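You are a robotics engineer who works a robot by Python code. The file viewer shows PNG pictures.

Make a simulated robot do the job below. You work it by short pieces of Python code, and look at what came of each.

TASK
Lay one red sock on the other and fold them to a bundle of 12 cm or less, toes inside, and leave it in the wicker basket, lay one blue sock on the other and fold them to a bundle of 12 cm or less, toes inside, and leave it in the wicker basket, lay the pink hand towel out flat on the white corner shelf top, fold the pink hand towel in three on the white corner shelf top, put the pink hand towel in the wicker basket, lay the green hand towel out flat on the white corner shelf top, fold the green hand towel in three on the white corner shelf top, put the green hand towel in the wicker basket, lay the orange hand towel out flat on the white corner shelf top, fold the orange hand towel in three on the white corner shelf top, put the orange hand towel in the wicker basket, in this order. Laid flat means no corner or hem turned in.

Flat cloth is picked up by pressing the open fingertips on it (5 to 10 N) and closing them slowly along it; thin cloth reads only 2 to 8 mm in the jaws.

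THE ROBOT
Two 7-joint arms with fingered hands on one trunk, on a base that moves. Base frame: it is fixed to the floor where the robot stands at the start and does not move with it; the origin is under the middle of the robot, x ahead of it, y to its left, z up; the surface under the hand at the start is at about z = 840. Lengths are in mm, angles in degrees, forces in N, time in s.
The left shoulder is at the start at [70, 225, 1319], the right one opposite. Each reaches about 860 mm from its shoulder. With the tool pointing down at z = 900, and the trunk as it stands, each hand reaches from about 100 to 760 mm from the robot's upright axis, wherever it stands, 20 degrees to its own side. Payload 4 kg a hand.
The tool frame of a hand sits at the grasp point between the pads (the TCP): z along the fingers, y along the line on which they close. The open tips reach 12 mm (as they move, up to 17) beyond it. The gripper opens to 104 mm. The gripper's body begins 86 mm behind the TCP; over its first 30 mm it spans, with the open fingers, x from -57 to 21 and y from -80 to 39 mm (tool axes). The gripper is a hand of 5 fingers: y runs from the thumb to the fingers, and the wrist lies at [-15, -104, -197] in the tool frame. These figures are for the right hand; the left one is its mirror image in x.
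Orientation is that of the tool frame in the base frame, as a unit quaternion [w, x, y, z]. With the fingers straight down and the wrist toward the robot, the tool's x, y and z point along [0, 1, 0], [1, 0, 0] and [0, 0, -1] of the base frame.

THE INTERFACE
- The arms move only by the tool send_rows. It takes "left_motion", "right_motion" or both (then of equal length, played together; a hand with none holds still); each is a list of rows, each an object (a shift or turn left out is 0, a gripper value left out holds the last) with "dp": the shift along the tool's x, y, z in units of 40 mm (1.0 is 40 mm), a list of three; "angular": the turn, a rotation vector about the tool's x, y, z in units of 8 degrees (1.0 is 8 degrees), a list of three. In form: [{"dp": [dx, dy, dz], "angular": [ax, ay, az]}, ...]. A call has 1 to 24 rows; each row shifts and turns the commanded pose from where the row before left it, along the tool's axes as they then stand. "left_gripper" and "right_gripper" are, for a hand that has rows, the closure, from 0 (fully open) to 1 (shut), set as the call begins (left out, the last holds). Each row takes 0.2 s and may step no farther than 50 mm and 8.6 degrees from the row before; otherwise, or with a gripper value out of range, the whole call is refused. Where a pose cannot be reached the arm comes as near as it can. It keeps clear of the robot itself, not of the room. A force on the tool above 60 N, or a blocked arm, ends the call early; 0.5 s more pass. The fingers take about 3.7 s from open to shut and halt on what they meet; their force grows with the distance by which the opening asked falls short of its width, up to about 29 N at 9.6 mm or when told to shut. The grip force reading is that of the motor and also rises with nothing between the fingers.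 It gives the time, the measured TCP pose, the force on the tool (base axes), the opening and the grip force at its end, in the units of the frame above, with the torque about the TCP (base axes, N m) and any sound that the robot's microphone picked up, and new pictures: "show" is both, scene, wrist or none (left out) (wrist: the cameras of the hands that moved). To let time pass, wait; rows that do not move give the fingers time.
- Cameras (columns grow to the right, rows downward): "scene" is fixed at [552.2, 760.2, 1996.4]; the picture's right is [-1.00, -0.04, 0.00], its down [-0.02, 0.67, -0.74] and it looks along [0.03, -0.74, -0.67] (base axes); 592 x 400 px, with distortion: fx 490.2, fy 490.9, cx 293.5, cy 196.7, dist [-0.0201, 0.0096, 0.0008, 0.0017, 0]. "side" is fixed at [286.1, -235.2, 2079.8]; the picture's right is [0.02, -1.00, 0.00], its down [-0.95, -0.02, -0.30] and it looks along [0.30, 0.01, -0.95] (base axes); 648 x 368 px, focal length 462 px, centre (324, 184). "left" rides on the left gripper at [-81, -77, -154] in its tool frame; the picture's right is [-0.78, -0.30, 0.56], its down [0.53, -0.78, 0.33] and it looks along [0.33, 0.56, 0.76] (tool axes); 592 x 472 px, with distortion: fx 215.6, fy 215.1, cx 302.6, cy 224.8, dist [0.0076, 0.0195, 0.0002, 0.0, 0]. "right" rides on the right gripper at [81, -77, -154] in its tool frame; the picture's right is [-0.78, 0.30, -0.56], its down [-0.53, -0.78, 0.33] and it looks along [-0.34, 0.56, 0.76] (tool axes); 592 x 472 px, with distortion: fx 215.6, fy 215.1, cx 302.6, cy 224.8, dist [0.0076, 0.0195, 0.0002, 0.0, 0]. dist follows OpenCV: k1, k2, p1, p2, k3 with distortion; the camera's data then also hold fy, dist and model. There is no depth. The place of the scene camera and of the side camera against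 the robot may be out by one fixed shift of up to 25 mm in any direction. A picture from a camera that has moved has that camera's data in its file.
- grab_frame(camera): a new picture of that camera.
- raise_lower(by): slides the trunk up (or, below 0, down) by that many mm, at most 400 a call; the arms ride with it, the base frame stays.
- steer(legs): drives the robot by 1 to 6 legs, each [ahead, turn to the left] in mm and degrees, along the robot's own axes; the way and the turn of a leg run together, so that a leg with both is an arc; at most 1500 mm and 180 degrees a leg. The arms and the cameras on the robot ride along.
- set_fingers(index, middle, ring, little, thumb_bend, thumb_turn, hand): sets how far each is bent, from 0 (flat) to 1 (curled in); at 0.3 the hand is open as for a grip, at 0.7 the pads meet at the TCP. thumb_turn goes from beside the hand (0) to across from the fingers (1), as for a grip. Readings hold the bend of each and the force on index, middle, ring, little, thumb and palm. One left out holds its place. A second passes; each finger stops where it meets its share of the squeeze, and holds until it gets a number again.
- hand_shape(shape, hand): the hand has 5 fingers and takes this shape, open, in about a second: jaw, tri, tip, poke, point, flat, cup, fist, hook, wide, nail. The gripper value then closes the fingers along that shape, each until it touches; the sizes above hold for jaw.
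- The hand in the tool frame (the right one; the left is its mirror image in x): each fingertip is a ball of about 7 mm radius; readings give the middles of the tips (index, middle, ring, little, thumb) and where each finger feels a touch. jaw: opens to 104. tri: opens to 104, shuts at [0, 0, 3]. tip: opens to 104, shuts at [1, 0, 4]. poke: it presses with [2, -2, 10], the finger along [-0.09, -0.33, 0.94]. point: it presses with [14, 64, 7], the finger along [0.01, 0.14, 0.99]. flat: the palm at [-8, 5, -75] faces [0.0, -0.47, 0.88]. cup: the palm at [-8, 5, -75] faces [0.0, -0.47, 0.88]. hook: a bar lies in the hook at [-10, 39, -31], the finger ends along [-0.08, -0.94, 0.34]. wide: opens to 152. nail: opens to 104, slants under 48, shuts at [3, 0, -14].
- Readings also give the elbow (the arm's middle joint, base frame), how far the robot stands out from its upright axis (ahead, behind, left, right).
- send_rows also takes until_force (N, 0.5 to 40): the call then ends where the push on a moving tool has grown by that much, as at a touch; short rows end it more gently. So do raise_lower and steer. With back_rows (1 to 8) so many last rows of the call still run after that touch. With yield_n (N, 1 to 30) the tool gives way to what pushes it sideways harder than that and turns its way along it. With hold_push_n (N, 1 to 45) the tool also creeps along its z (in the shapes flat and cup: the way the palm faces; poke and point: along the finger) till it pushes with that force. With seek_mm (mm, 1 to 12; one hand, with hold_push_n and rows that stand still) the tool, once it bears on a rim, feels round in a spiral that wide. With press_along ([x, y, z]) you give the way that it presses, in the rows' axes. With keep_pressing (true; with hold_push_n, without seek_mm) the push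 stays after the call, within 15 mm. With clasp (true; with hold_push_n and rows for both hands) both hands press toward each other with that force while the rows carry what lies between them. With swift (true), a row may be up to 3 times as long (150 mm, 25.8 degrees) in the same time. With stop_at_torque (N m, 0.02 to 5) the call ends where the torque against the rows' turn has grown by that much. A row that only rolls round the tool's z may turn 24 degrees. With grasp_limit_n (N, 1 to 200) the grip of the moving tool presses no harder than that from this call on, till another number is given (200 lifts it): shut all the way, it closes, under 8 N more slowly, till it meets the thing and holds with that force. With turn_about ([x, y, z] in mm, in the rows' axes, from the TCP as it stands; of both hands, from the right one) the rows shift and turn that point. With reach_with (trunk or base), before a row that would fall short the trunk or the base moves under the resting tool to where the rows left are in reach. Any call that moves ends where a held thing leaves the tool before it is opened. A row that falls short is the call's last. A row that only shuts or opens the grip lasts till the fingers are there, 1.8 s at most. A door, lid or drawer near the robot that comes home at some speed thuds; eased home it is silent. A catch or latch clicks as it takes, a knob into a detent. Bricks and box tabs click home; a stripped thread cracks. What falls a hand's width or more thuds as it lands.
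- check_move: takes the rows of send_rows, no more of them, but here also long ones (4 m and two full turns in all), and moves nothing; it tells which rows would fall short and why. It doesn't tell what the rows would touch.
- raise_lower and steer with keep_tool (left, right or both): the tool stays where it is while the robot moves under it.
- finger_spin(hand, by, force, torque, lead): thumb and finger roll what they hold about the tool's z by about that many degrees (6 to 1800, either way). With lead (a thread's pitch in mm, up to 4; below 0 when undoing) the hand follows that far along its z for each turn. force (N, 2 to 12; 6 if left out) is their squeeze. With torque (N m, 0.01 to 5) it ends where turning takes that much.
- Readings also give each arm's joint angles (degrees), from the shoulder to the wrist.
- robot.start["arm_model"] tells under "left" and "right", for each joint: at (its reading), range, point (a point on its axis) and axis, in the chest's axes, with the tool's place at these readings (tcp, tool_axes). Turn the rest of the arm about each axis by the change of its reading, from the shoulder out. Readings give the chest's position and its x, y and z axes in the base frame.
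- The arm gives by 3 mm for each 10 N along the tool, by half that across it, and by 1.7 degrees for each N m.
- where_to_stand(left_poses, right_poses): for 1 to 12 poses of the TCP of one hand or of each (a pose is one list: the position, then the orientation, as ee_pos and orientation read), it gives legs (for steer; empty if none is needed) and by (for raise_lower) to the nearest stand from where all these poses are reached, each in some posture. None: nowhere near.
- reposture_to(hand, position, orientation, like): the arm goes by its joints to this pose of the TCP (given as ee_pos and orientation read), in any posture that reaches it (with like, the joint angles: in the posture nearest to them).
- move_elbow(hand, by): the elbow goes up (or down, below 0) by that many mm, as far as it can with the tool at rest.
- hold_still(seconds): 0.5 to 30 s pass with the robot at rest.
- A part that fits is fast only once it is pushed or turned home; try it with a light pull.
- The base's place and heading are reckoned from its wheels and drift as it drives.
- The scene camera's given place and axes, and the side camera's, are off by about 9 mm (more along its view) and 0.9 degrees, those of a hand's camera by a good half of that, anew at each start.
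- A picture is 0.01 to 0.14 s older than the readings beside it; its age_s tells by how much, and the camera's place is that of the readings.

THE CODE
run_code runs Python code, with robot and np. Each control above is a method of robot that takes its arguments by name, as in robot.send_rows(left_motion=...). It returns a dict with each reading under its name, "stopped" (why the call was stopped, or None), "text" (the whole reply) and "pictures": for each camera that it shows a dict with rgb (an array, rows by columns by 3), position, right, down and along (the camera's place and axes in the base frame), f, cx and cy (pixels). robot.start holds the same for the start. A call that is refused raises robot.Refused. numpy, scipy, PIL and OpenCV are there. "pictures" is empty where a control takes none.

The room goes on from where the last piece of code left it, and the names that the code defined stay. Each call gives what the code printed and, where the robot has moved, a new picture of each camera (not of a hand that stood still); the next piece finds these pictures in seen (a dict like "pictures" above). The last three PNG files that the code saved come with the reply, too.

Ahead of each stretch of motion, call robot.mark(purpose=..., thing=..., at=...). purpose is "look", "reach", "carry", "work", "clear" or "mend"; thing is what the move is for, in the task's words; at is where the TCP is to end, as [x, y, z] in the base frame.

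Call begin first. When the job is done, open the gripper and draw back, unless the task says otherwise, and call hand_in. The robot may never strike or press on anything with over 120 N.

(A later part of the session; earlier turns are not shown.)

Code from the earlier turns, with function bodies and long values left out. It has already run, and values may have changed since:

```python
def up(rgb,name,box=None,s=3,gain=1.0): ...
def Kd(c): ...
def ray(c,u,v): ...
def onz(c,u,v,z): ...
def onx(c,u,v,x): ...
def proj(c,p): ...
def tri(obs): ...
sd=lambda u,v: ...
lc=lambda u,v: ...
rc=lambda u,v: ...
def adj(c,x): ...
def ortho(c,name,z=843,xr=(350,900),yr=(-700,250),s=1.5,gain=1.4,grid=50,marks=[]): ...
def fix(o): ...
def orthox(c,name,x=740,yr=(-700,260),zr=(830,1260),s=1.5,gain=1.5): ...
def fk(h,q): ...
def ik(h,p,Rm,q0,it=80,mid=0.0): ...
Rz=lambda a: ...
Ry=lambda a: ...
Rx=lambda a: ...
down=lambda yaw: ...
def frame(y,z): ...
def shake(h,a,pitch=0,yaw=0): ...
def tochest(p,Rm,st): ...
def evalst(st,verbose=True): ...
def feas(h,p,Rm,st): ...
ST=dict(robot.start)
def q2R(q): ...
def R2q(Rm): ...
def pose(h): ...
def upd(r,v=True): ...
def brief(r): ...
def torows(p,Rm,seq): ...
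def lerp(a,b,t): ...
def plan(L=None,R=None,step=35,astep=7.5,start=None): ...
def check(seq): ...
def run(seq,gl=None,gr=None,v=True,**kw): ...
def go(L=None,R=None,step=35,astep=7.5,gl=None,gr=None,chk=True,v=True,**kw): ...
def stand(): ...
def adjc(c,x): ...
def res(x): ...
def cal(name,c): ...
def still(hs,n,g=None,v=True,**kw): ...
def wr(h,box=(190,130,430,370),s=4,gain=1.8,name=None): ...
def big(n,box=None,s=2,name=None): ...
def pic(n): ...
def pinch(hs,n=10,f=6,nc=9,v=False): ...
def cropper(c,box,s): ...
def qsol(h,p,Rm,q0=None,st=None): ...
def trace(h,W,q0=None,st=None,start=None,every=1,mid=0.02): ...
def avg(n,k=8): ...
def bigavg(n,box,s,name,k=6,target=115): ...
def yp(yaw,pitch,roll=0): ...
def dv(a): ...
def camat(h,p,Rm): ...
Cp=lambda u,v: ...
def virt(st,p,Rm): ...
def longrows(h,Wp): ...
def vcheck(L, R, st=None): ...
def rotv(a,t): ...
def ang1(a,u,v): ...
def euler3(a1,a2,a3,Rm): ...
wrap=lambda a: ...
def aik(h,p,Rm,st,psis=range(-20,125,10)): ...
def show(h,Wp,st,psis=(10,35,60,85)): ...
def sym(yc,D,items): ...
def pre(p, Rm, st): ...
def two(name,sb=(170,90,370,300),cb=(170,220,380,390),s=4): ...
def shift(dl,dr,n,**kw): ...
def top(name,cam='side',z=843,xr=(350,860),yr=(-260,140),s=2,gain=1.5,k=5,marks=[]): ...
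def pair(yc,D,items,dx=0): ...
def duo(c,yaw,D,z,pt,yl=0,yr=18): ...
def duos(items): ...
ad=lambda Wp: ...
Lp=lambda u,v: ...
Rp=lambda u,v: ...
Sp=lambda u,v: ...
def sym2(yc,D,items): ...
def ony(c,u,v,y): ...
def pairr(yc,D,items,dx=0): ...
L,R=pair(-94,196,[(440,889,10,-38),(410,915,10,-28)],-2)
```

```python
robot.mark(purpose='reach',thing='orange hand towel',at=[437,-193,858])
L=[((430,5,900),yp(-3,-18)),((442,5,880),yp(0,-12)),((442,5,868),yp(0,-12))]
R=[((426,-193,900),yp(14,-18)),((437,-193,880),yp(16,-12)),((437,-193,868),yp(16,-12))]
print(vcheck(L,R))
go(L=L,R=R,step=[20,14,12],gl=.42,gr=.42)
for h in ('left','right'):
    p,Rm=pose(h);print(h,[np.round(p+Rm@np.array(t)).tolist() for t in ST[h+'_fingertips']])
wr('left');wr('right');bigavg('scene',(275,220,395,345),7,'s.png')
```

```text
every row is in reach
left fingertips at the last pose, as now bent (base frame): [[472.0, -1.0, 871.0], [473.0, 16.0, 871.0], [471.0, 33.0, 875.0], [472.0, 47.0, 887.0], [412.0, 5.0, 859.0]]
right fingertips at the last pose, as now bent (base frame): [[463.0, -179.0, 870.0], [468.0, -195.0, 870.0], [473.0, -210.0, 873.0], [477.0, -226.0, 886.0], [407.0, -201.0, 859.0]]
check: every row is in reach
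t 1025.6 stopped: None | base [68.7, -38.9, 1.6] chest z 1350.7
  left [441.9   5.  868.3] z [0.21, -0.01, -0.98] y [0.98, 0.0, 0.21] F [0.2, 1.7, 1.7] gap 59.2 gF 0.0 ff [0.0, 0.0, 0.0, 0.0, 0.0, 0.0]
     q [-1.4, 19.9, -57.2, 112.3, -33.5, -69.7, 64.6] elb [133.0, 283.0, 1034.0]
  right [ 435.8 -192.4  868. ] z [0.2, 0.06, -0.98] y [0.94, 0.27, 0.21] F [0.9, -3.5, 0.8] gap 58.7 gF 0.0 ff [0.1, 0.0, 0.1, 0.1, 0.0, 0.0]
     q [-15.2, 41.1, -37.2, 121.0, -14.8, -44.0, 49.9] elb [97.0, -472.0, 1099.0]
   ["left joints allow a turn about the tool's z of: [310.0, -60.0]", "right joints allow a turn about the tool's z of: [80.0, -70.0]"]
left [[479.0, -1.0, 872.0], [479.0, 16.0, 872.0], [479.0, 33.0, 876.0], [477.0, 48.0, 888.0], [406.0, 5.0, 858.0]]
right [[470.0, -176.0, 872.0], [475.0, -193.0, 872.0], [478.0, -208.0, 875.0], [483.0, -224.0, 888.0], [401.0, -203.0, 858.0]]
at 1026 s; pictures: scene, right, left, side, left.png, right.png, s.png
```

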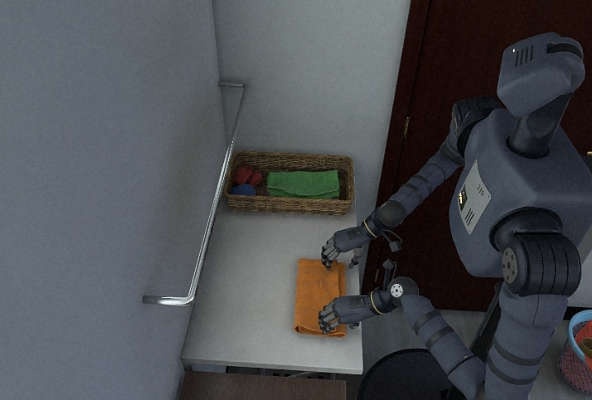

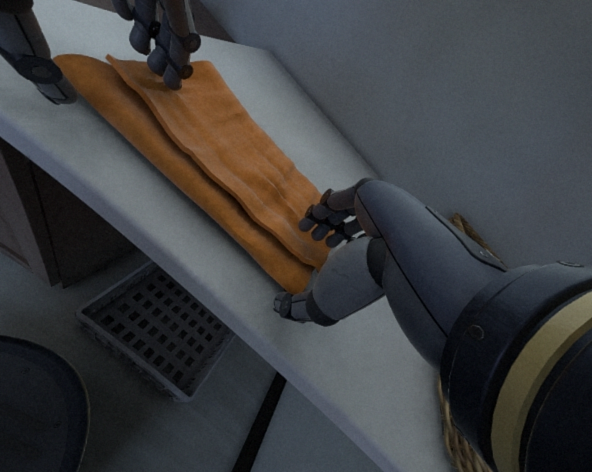

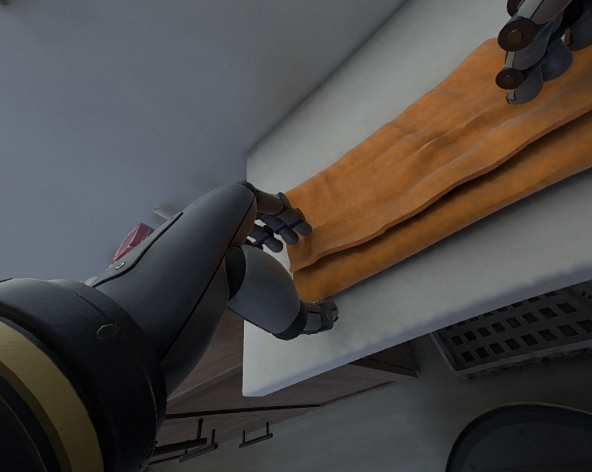

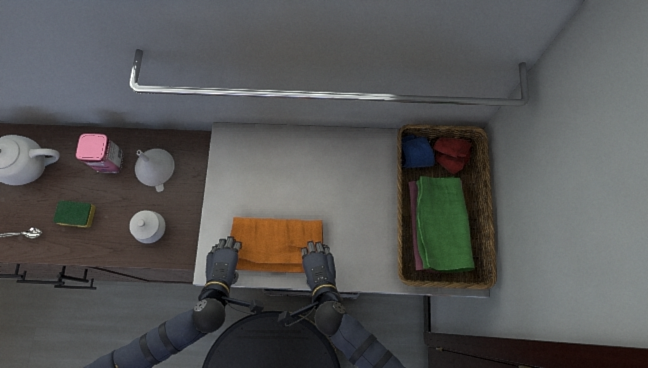

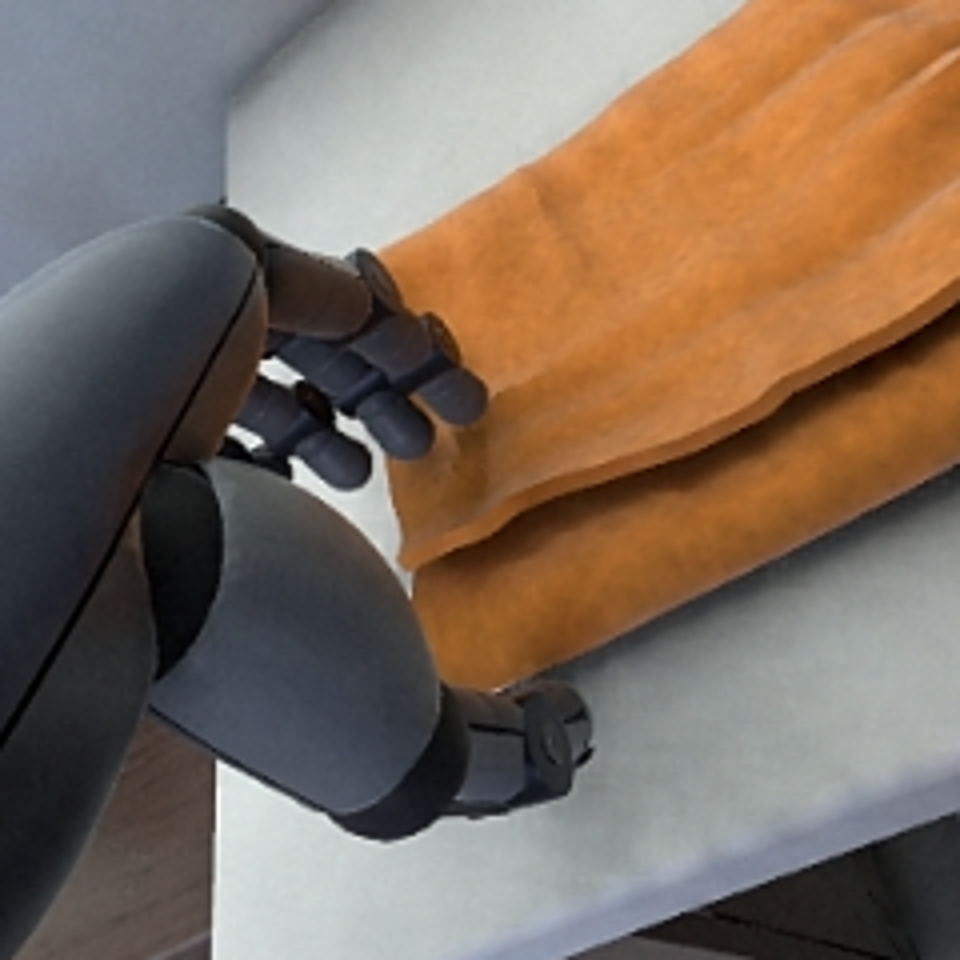

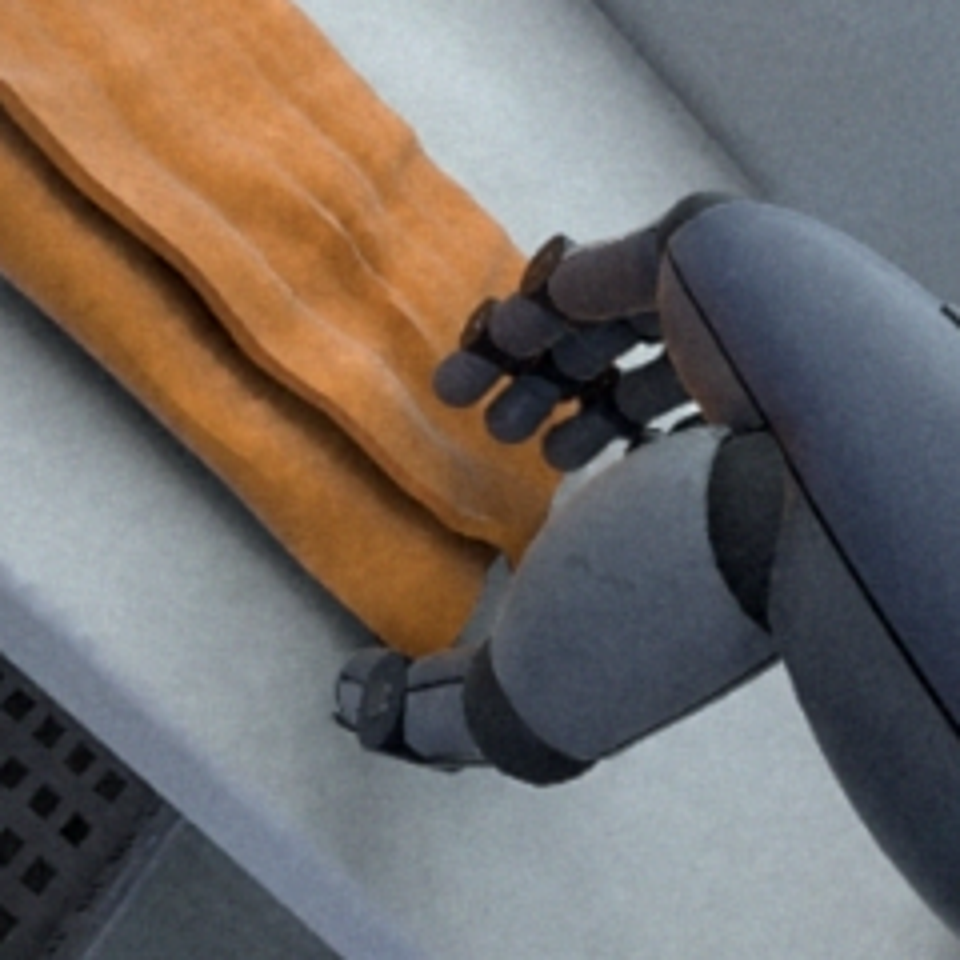

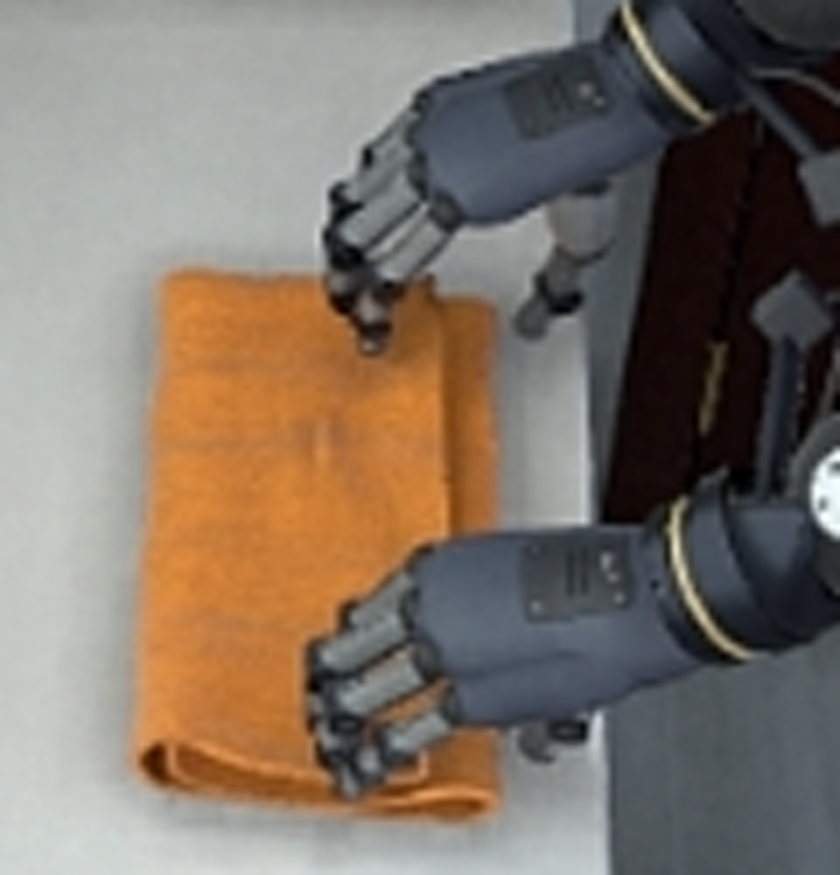

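```python
pinch(['left','right'],n=5,f=5,nc=11,v=True)
robot.mark(purpose='carry',thing='orange hand towel',at=[463,-182,925])
L,R=duos([((442,-93),-1.5,196,880,-12,1.5,17.5),((466,-84),-1.5,196,925,-13,1.5,18)])
go(L=L,R=R,step=[10,20])
wr('left');wr('right');bigavg('scene',(265,210,385,345),7,'s.png')
```

```text
pressed [([444.1, 4.8, 860.3], [0.5, 2.8, 6.2]), ([437.7, -192.4, 860.0], [0.5, -3.3, 3.9])]
t 1033.2 stopped: None | base [68.7, -38.9, 1.6] chest z 1350.6
  left [443.9   3.7 859.5] z [0.21, -0.01, -0.98] y [0.98, -0.0, 0.21] F [1.8, -0.5, 5.8] gap 0.0 gF 29.0 ff [0.0, 0.0, 0.0, 0.1, 0.0, 0.1]
     q [-1.5, 19.5, -57.1, 110.4, -34.1, -68.2, 65.4] elb [133.0, 281.0, 1034.0]
  right [ 438.7 -191.2  859.5] z [0.2, 0.06, -0.98] y [0.94, 0.27, 0.21] F [1.1, -2.3, 5.4] gap 0.0 gF 29.4 ff [0.0, 0.0, 0.0, 0.0, 0.0, 0.0]
     q [-15.1, 40.1, -37.1, 119.0, -15.6, -42.5, 50.0] elb [97.0, -467.0, 1095.0]
   ["left joints allow a turn about the tool's z of: [310.0, -60.0]", "right joints allow a turn about the tool's z of: [80.0, -70.0]"]
shut [([-7.4, 4.7, 5.7], [13.3, 6.3, 3.6], [-1.4, -14.9, 3.2]), ([6.8, 8.0, 4.5], [-10.1, 9.2, 5.0], [1.1, -11.2, 2.9])]
check: every row is in reach
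t 1034.9 stopped: None | base [68.7, -38.9, 1.6] chest z 1350.6
  left [469.1  14.6 923.1] z [0.22, 0.0, -0.98] y [0.98, -0.0, 0.22] F [0.3, -4.1, -1.3] gap 0.0 gF 29.0 ff [0.0, 0.0, 0.0, 0.0, 0.0, 0.0]
     q [2.4, 19.9, -54.0, 119.6, -27.3, -76.1, 57.0] elb [155.0, 285.0, 1036.0]
  right [ 463.3 -181.9  922.6] z [0.21, 0.06, -0.98] y [0.94, 0.28, 0.21] F [0.0, 1.3, -0.2] gap 0.0 gF 29.2 ff [0.0, 0.1, 0.0, 0.0, 0.0, 0.1]
     q [-8.4, 41.8, -37.1, 127.8, -6.4, -53.5, 45.0] elb [128.0, -474.0, 1097.0]
   ["left joints allow a turn about the tool's z of: [310.0, -50.0]", "right joints allow a turn about the tool's z of: [80.0, -290.0]"]
at 1035 s; pictures: scene, right, left, side, left.png, right.png, s.png
```

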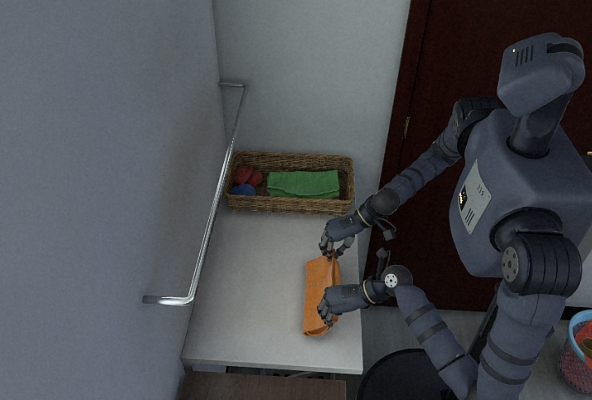

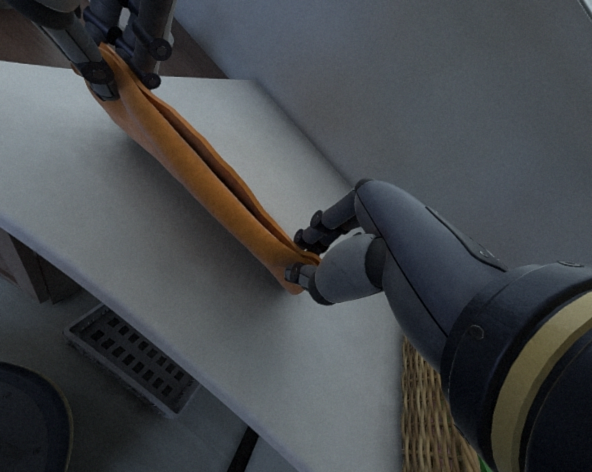

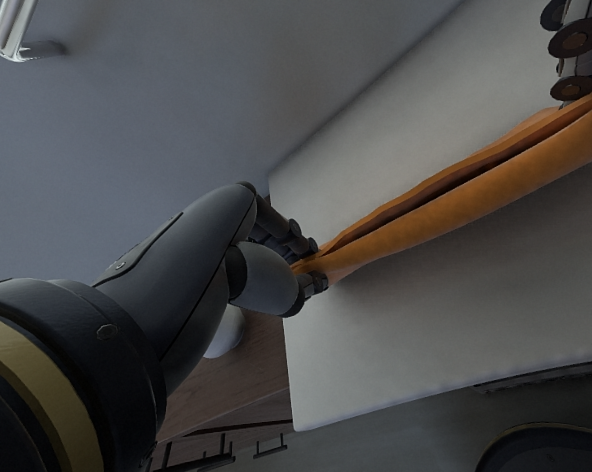

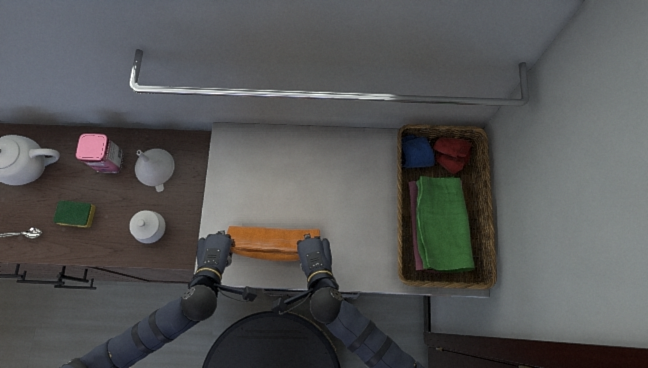

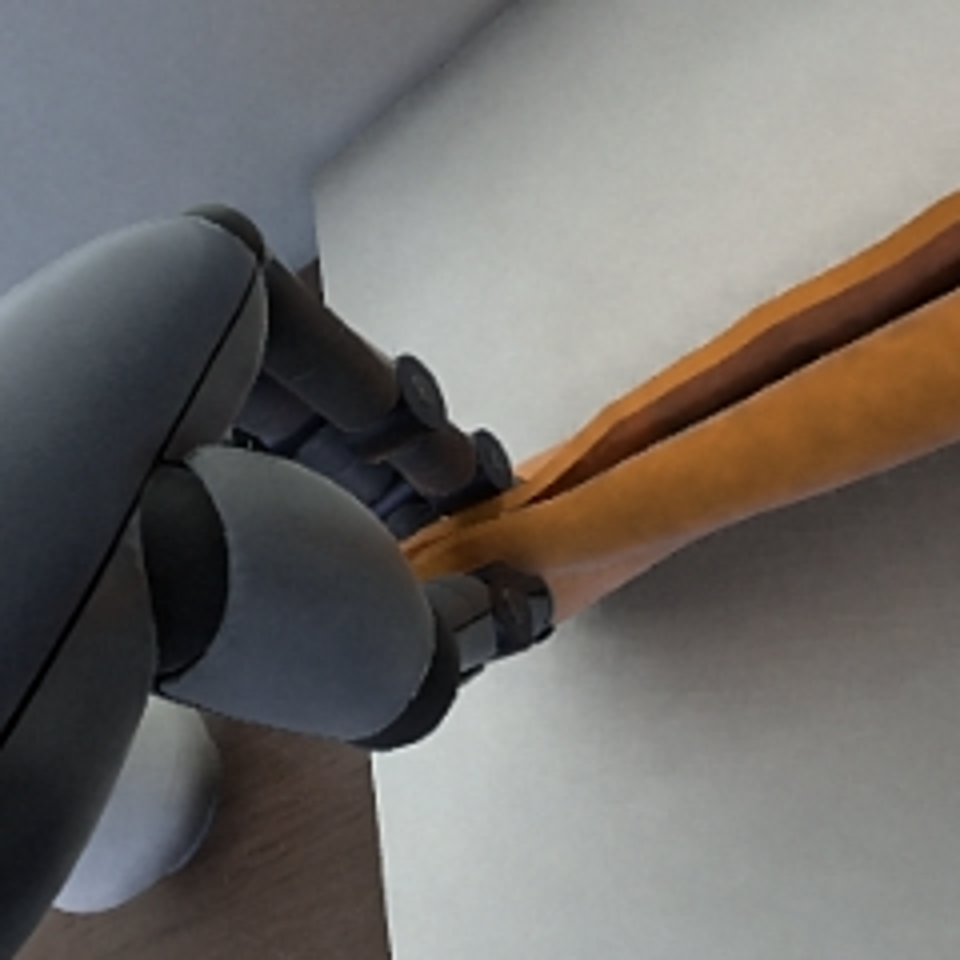

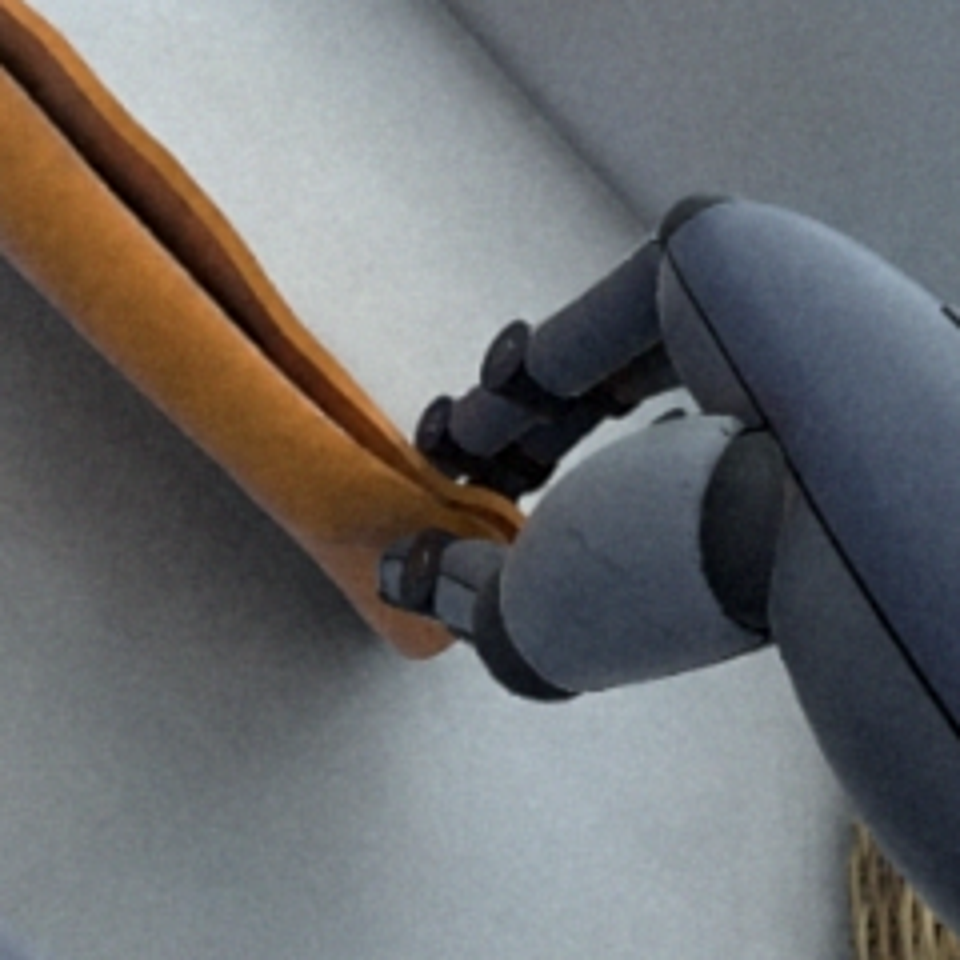

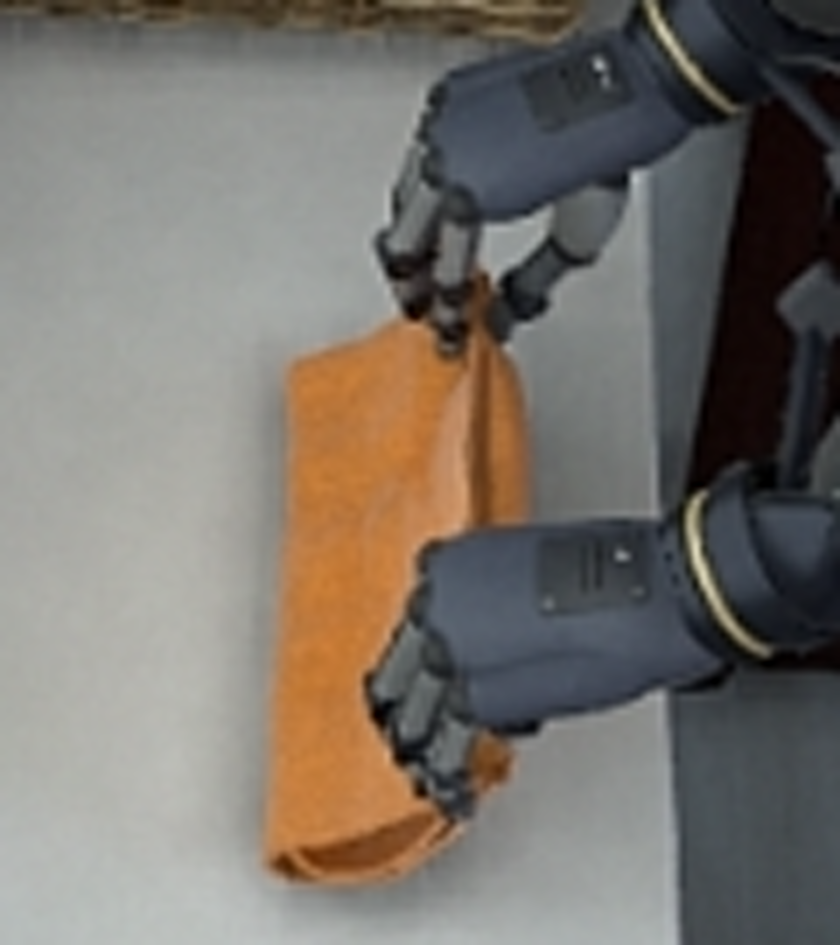

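```python
robot.mark(purpose='carry',thing='orange hand towel',at=[460,-508,912])
L,R=duos([((520,-45),-1.5,196,985,-15,2,20),((590,5),0,196,1080,-18,1,19)])
print(vcheck(L,R))
go(L=L,R=R,step=[28,32],v=False)
upd(robot.steer(legs=[[35,-60]]))
top('a.png',xr=(340,860),yr=(-700,-330),z=921);top('l.png',cam='left',xr=(340,700),yr=(-700,-330),z=921,gain=2.6);bigavg('scene',(200,110,400,260),5,'s.png')
```

```text
every row is in reach
left fingertips at the last pose, as now bent (base frame): [[596.0, 97.0, 1078.0], [594.0, 117.0, 1079.0], [588.0, 132.0, 1081.0], [585.0, 146.0, 1094.0], [576.0, 102.0, 1074.0]]
right fingertips at the last pose, as now bent (base frame): [[595.0, -83.0, 1078.0], [601.0, -99.0, 1079.0], [598.0, -119.0, 1081.0], [601.0, -134.0, 1093.0], [578.0, -95.0, 1074.0]]
check: every row is in reach
t 1041.2 stopped: None | base [97.2, -54.4, -58.8] chest z 1350.5
  left [ 482.1 -435.1 1080.2] z [0.17, -0.27, -0.95] y [0.49, -0.81, 0.31] F [-3.7, -1.9, 0.0] gap 0.0 gF 28.7 ff [0.0, 0.0, 0.1, 0.0, 0.0, 0.0]
     q [22.1, 25.4, -36.0, 126.4, -1.8, -85.7, 43.0] elb [505.0, -40.0, 1076.0]
  right [ 313.  -533.  1080.6] z [0.23, -0.21, -0.95] y [0.72, -0.62, 0.31] F [-1.7, -0.5, 0.6] gap 0.0 gF 29.1 ff [0.0, 0.0, 0.1, 0.1, 0.0, 0.0]
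     q [25.5, 24.2, -39.7, 124.1, 8.5, -77.4, 33.8] elb [-87.0, -421.0, 1081.0]
at 1041 s; pictures: scene, right, left, side, a.png, l.png, s.png
```

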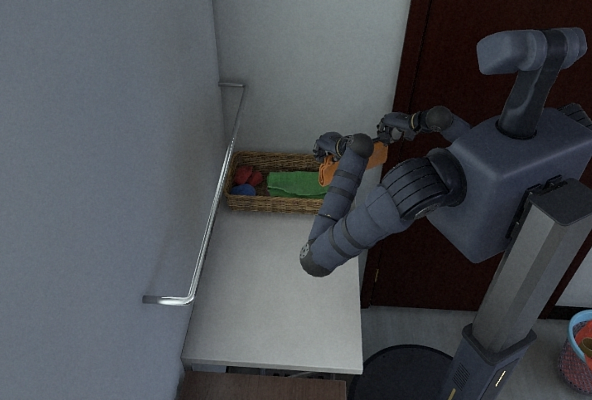

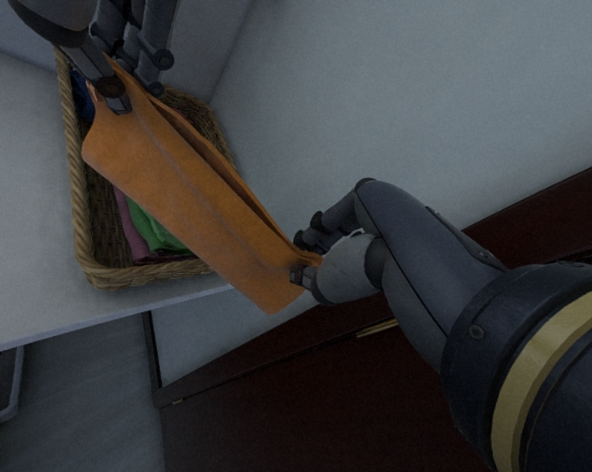

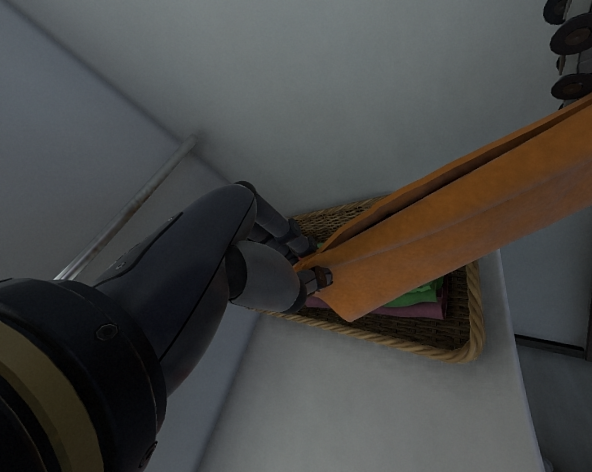

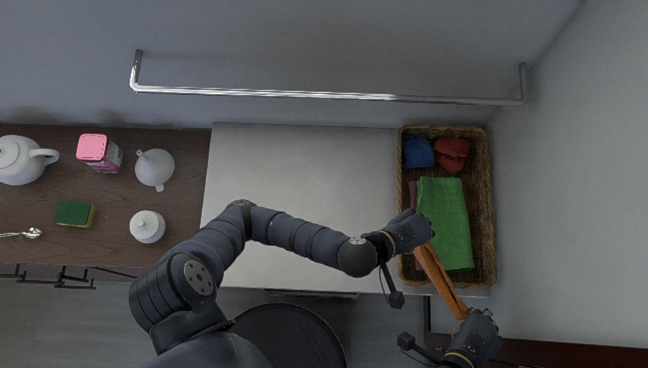

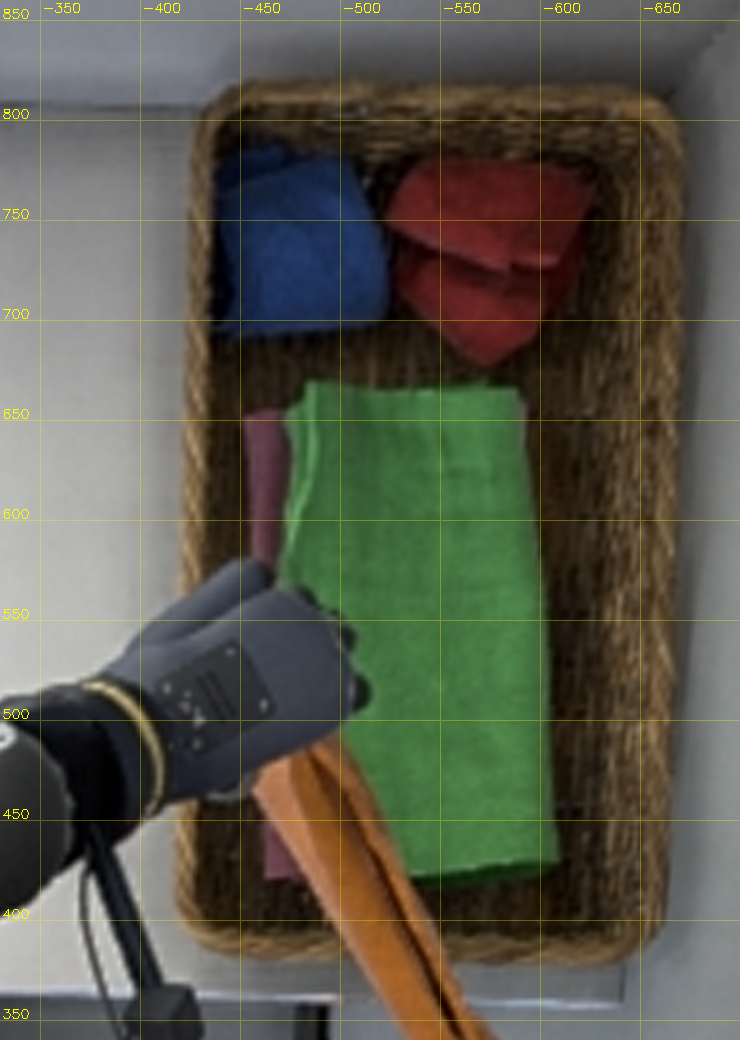

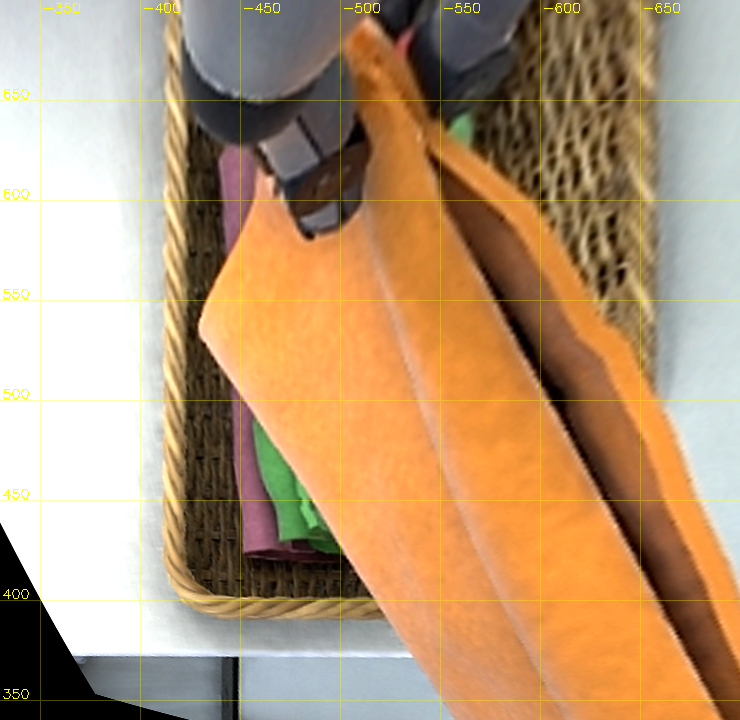

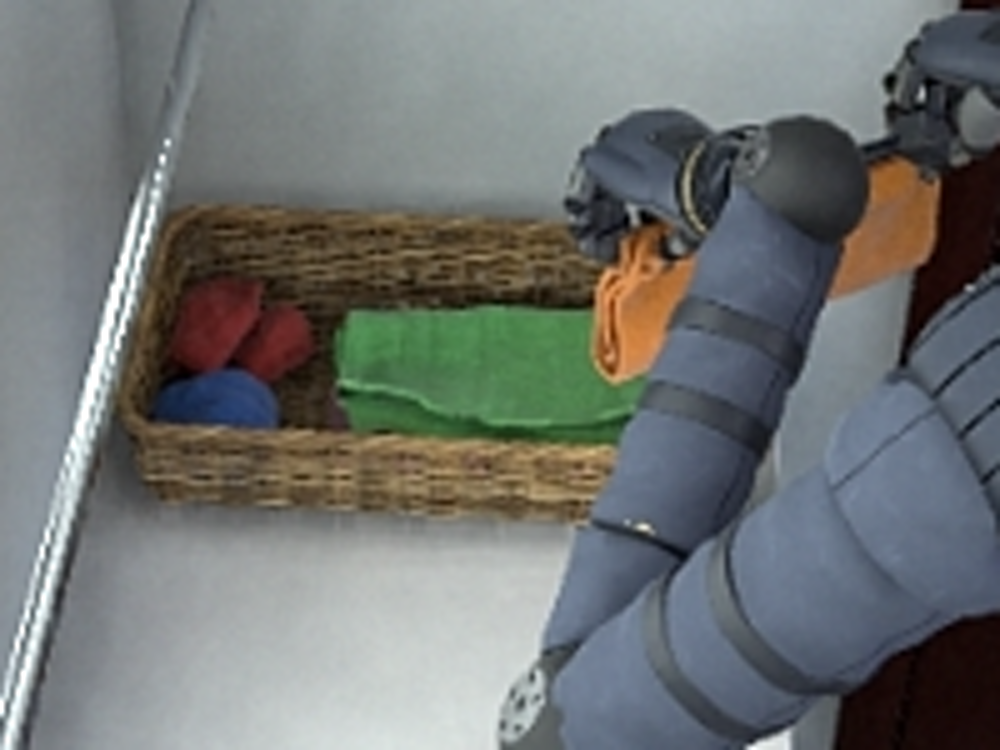

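```python
cl=pic('left');cr=pic('right');cs=pic('scene');ct=pic('side')
print('bottom',tri([(cl,350,321),(cr,82,155)]),pose('left')[0])
print('green far right',tri([(ct,473,267),(cs,339,171)]),'far left',tri([(ct,461,178),(cs,270,172)]),'near left hem',tri([(ct,420,177),(cs,267.5,186.5)]))
L,R=duos([((516,-546),-80,196,1085,-19,5,21),((560,-574),-90,196,1050,-20,8,22),((560,-583),-90,196,1008,-20,8,22),((560,-574),-90,196,985,-19,8,22)])
print(vcheck(L,R))
```

```text
bottom (array([ 493.2, -417.6,  986.2]), [0.4, 0.4]) [ 482.1 -435.1 1080.2]
green far right (array([ 430.7, -615.6,  888.1]), [4.0, 4.0]) far left (array([ 676., -604.,  882.]), [1.9, 1.9]) near left hem (array([ 670.6, -486.1,  914. ]), [2.7, 2.7])
every row is in reach
left fingertips at the last pose, as now bent (base frame): [[652.0, -583.0, 983.0], [671.0, -575.0, 983.0], [685.0, -570.0, 985.0], [699.0, -565.0, 998.0], [650.0, -564.0, 979.0]]
right fingertips at the last pose, as now bent (base frame): [[471.0, -578.0, 983.0], [454.0, -587.0, 983.0], [437.0, -586.0, 985.0], [421.0, -587.0, 997.0], [454.0, -566.0, 979.0]]
at 1041 s; pictures: scene, side
```

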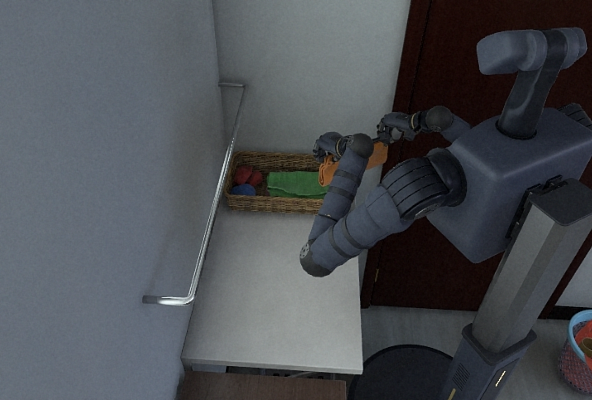

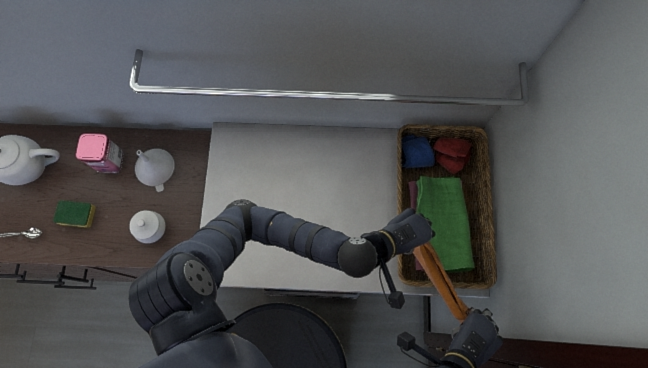

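```python
robot.mark(purpose='carry',thing='orange hand towel',at=[462,-504,912])
L,R=duos([((516,-546),-80,196,1085,-19,5,21),((560,-576),-90,196,1050,-20,8,22),((560,-588),-90,196,1005,-20,8,22),((560,-580),-90,196,982,-19,8,22)])
go(L=L,R=R,step=[32,26,20,13])
top('a.png',xr=(340,860),yr=(-700,-330),z=900);wr('left',(200,100,592,400),2);wr('right',(0,60,400,400),2)
```

```text
check: every row is in reach
t 1044.7 stopped: None | base [97.2, -54.4, -58.8] chest z 1351.0
  left [ 657.6 -580.   982. ] z [0.04, -0.33, -0.94] y [0.14, -0.93, 0.33] F [-1.2, 1.0, -0.1] gap 0.0 gF 29.5 ff [0.1, 0.0, 0.0, 0.0, 0.0, 0.0]
     q [43.8, 24.8, -35.8, 61.3, 52.1, -35.9, -13.5] elb [551.0, -121.0, 1142.0]
  right [ 464.1 -580.   983.5] z [0.13, -0.3, -0.95] y [0.35, -0.88, 0.33] F [0.4, -2.2, 0.2] gap 0.0 gF 29.0 ff [0.0, 0.0, 0.0, 0.1, 0.0, 0.0]
     q [40.8, -1.1, -58.2, 74.5, -17.9, -74.7, 69.4] elb [79.0, -411.0, 1109.0]
   ["left joints allow a turn about the tool's z of: [50.0, -120.0]", "right joints allow a turn about the tool's z of: [30.0, -140.0]"]
at 1045 s; pictures: scene, right, left, side, a.png, left.png, right.png
```

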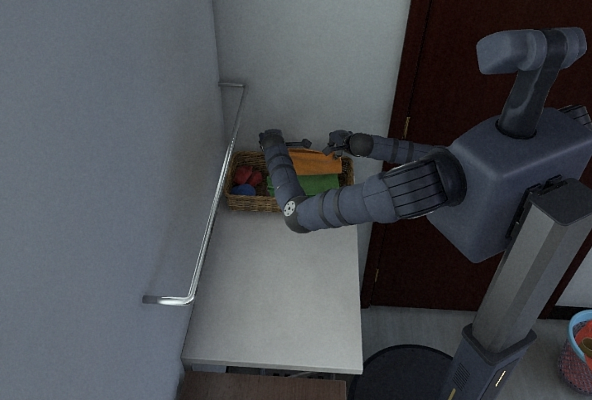

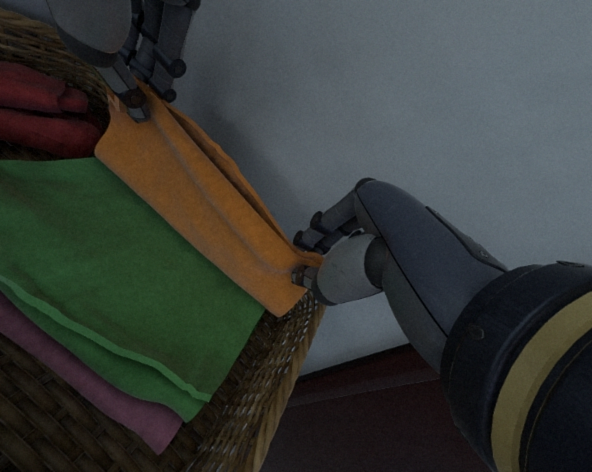

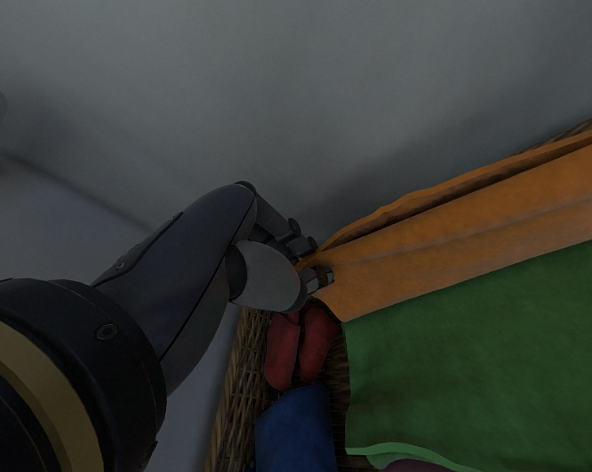

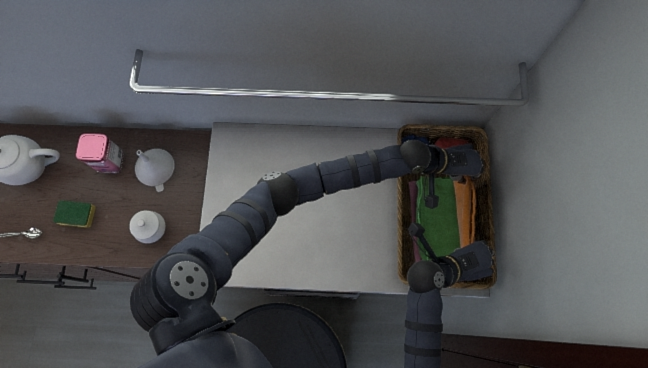

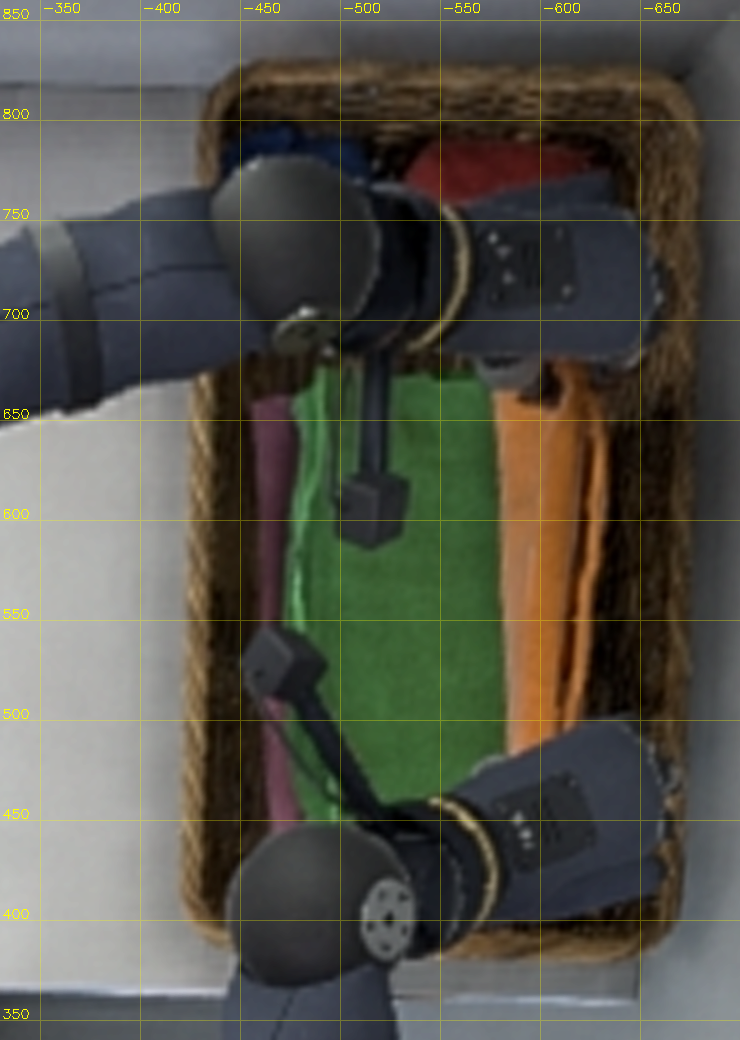

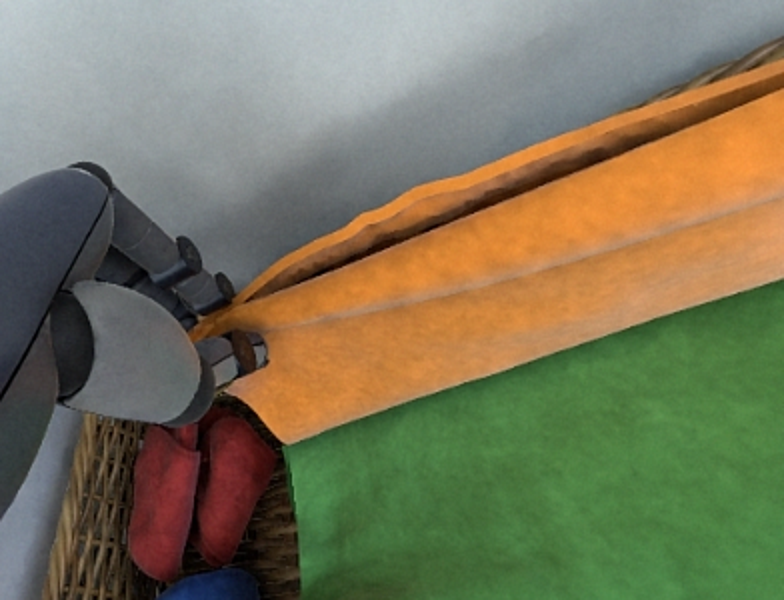

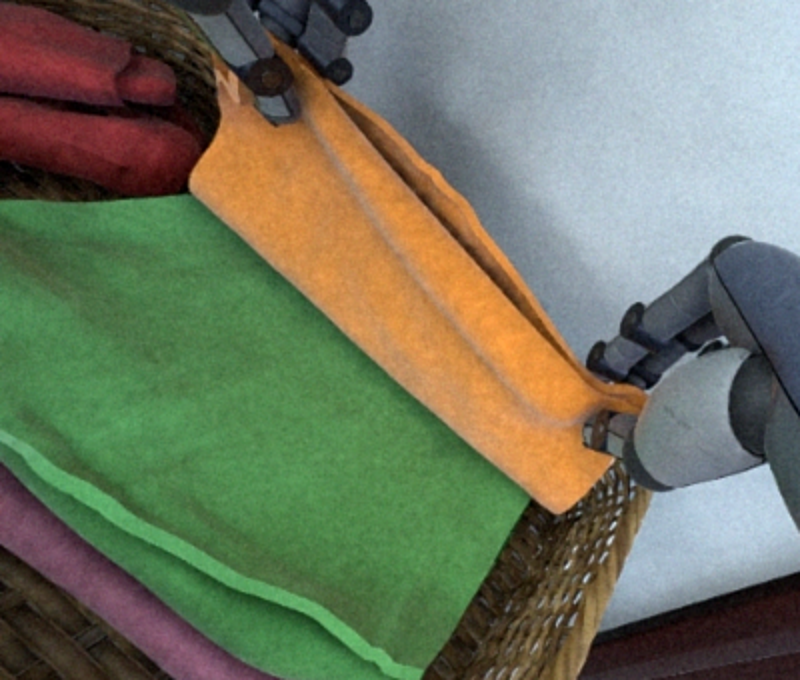

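```python
L,R=duos([((561,-545),-90,196,956,-13,8,22),((561,-513),-90,196,927,-7,8,22),((561,-503),-89.5,196,912,-4,7,21)])
print(vcheck(L,R))
go(L=L,R=R,step=[22,18,8])
top('a.png',xr=(340,860),yr=(-700,-330),z=905);wr('left',(200,100,592,400),2);wr('right',(0,30,400,400),2)
```

```text
every row is in reach
left fingertips at the last pose, as now bent (base frame): [[654.0, -509.0, 908.0], [672.0, -501.0, 910.0], [687.0, -498.0, 913.0], [701.0, -497.0, 926.0], [650.0, -491.0, 909.0]]
right fingertips at the last pose, as now bent (base frame): [[469.0, -507.0, 906.0], [453.0, -516.0, 906.0], [435.0, -515.0, 911.0], [421.0, -520.0, 923.0], [451.0, -495.0, 907.0]]
check: every row is in reach
t 1047.1 stopped: None | base [97.2, -54.4, -58.8] chest z 1350.4
  left [ 658.8 -501.7  912.9] z [0.01, -0.07, -1.0] y [0.12, -0.99, 0.07] F [-5.7, 1.4, 1.0] gap 0.0 gF 28.7 ff [0.0, 0.1, 0.0, 0.0, 0.0, 0.1]
     q [40.1, 29.4, -38.6, 63.2, 52.3, -46.4, -12.4] elb [560.0, -91.0, 1136.0]
  right [ 463.4 -504.3  913.5] z [0.02, -0.07, -1.0] y [0.36, -0.93, 0.08] F [2.9, -2.1, 1.1] gap 0.0 gF 29.2 ff [0.1, 0.0, 0.0, 0.0, 0.1, 0.1]
     q [48.6, -2.0, -77.1, 68.6, 5.5, -78.9, 82.6] elb [99.0, -430.0, 1136.0]
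   ["left joints allow a turn about the tool's z of: [50.0, -120.0]", "right joints allow a turn about the tool's z of: [30.0, -130.0]"]
at 1048 s; pictures: scene, right, left, side, a.png, left.png, right.png
```

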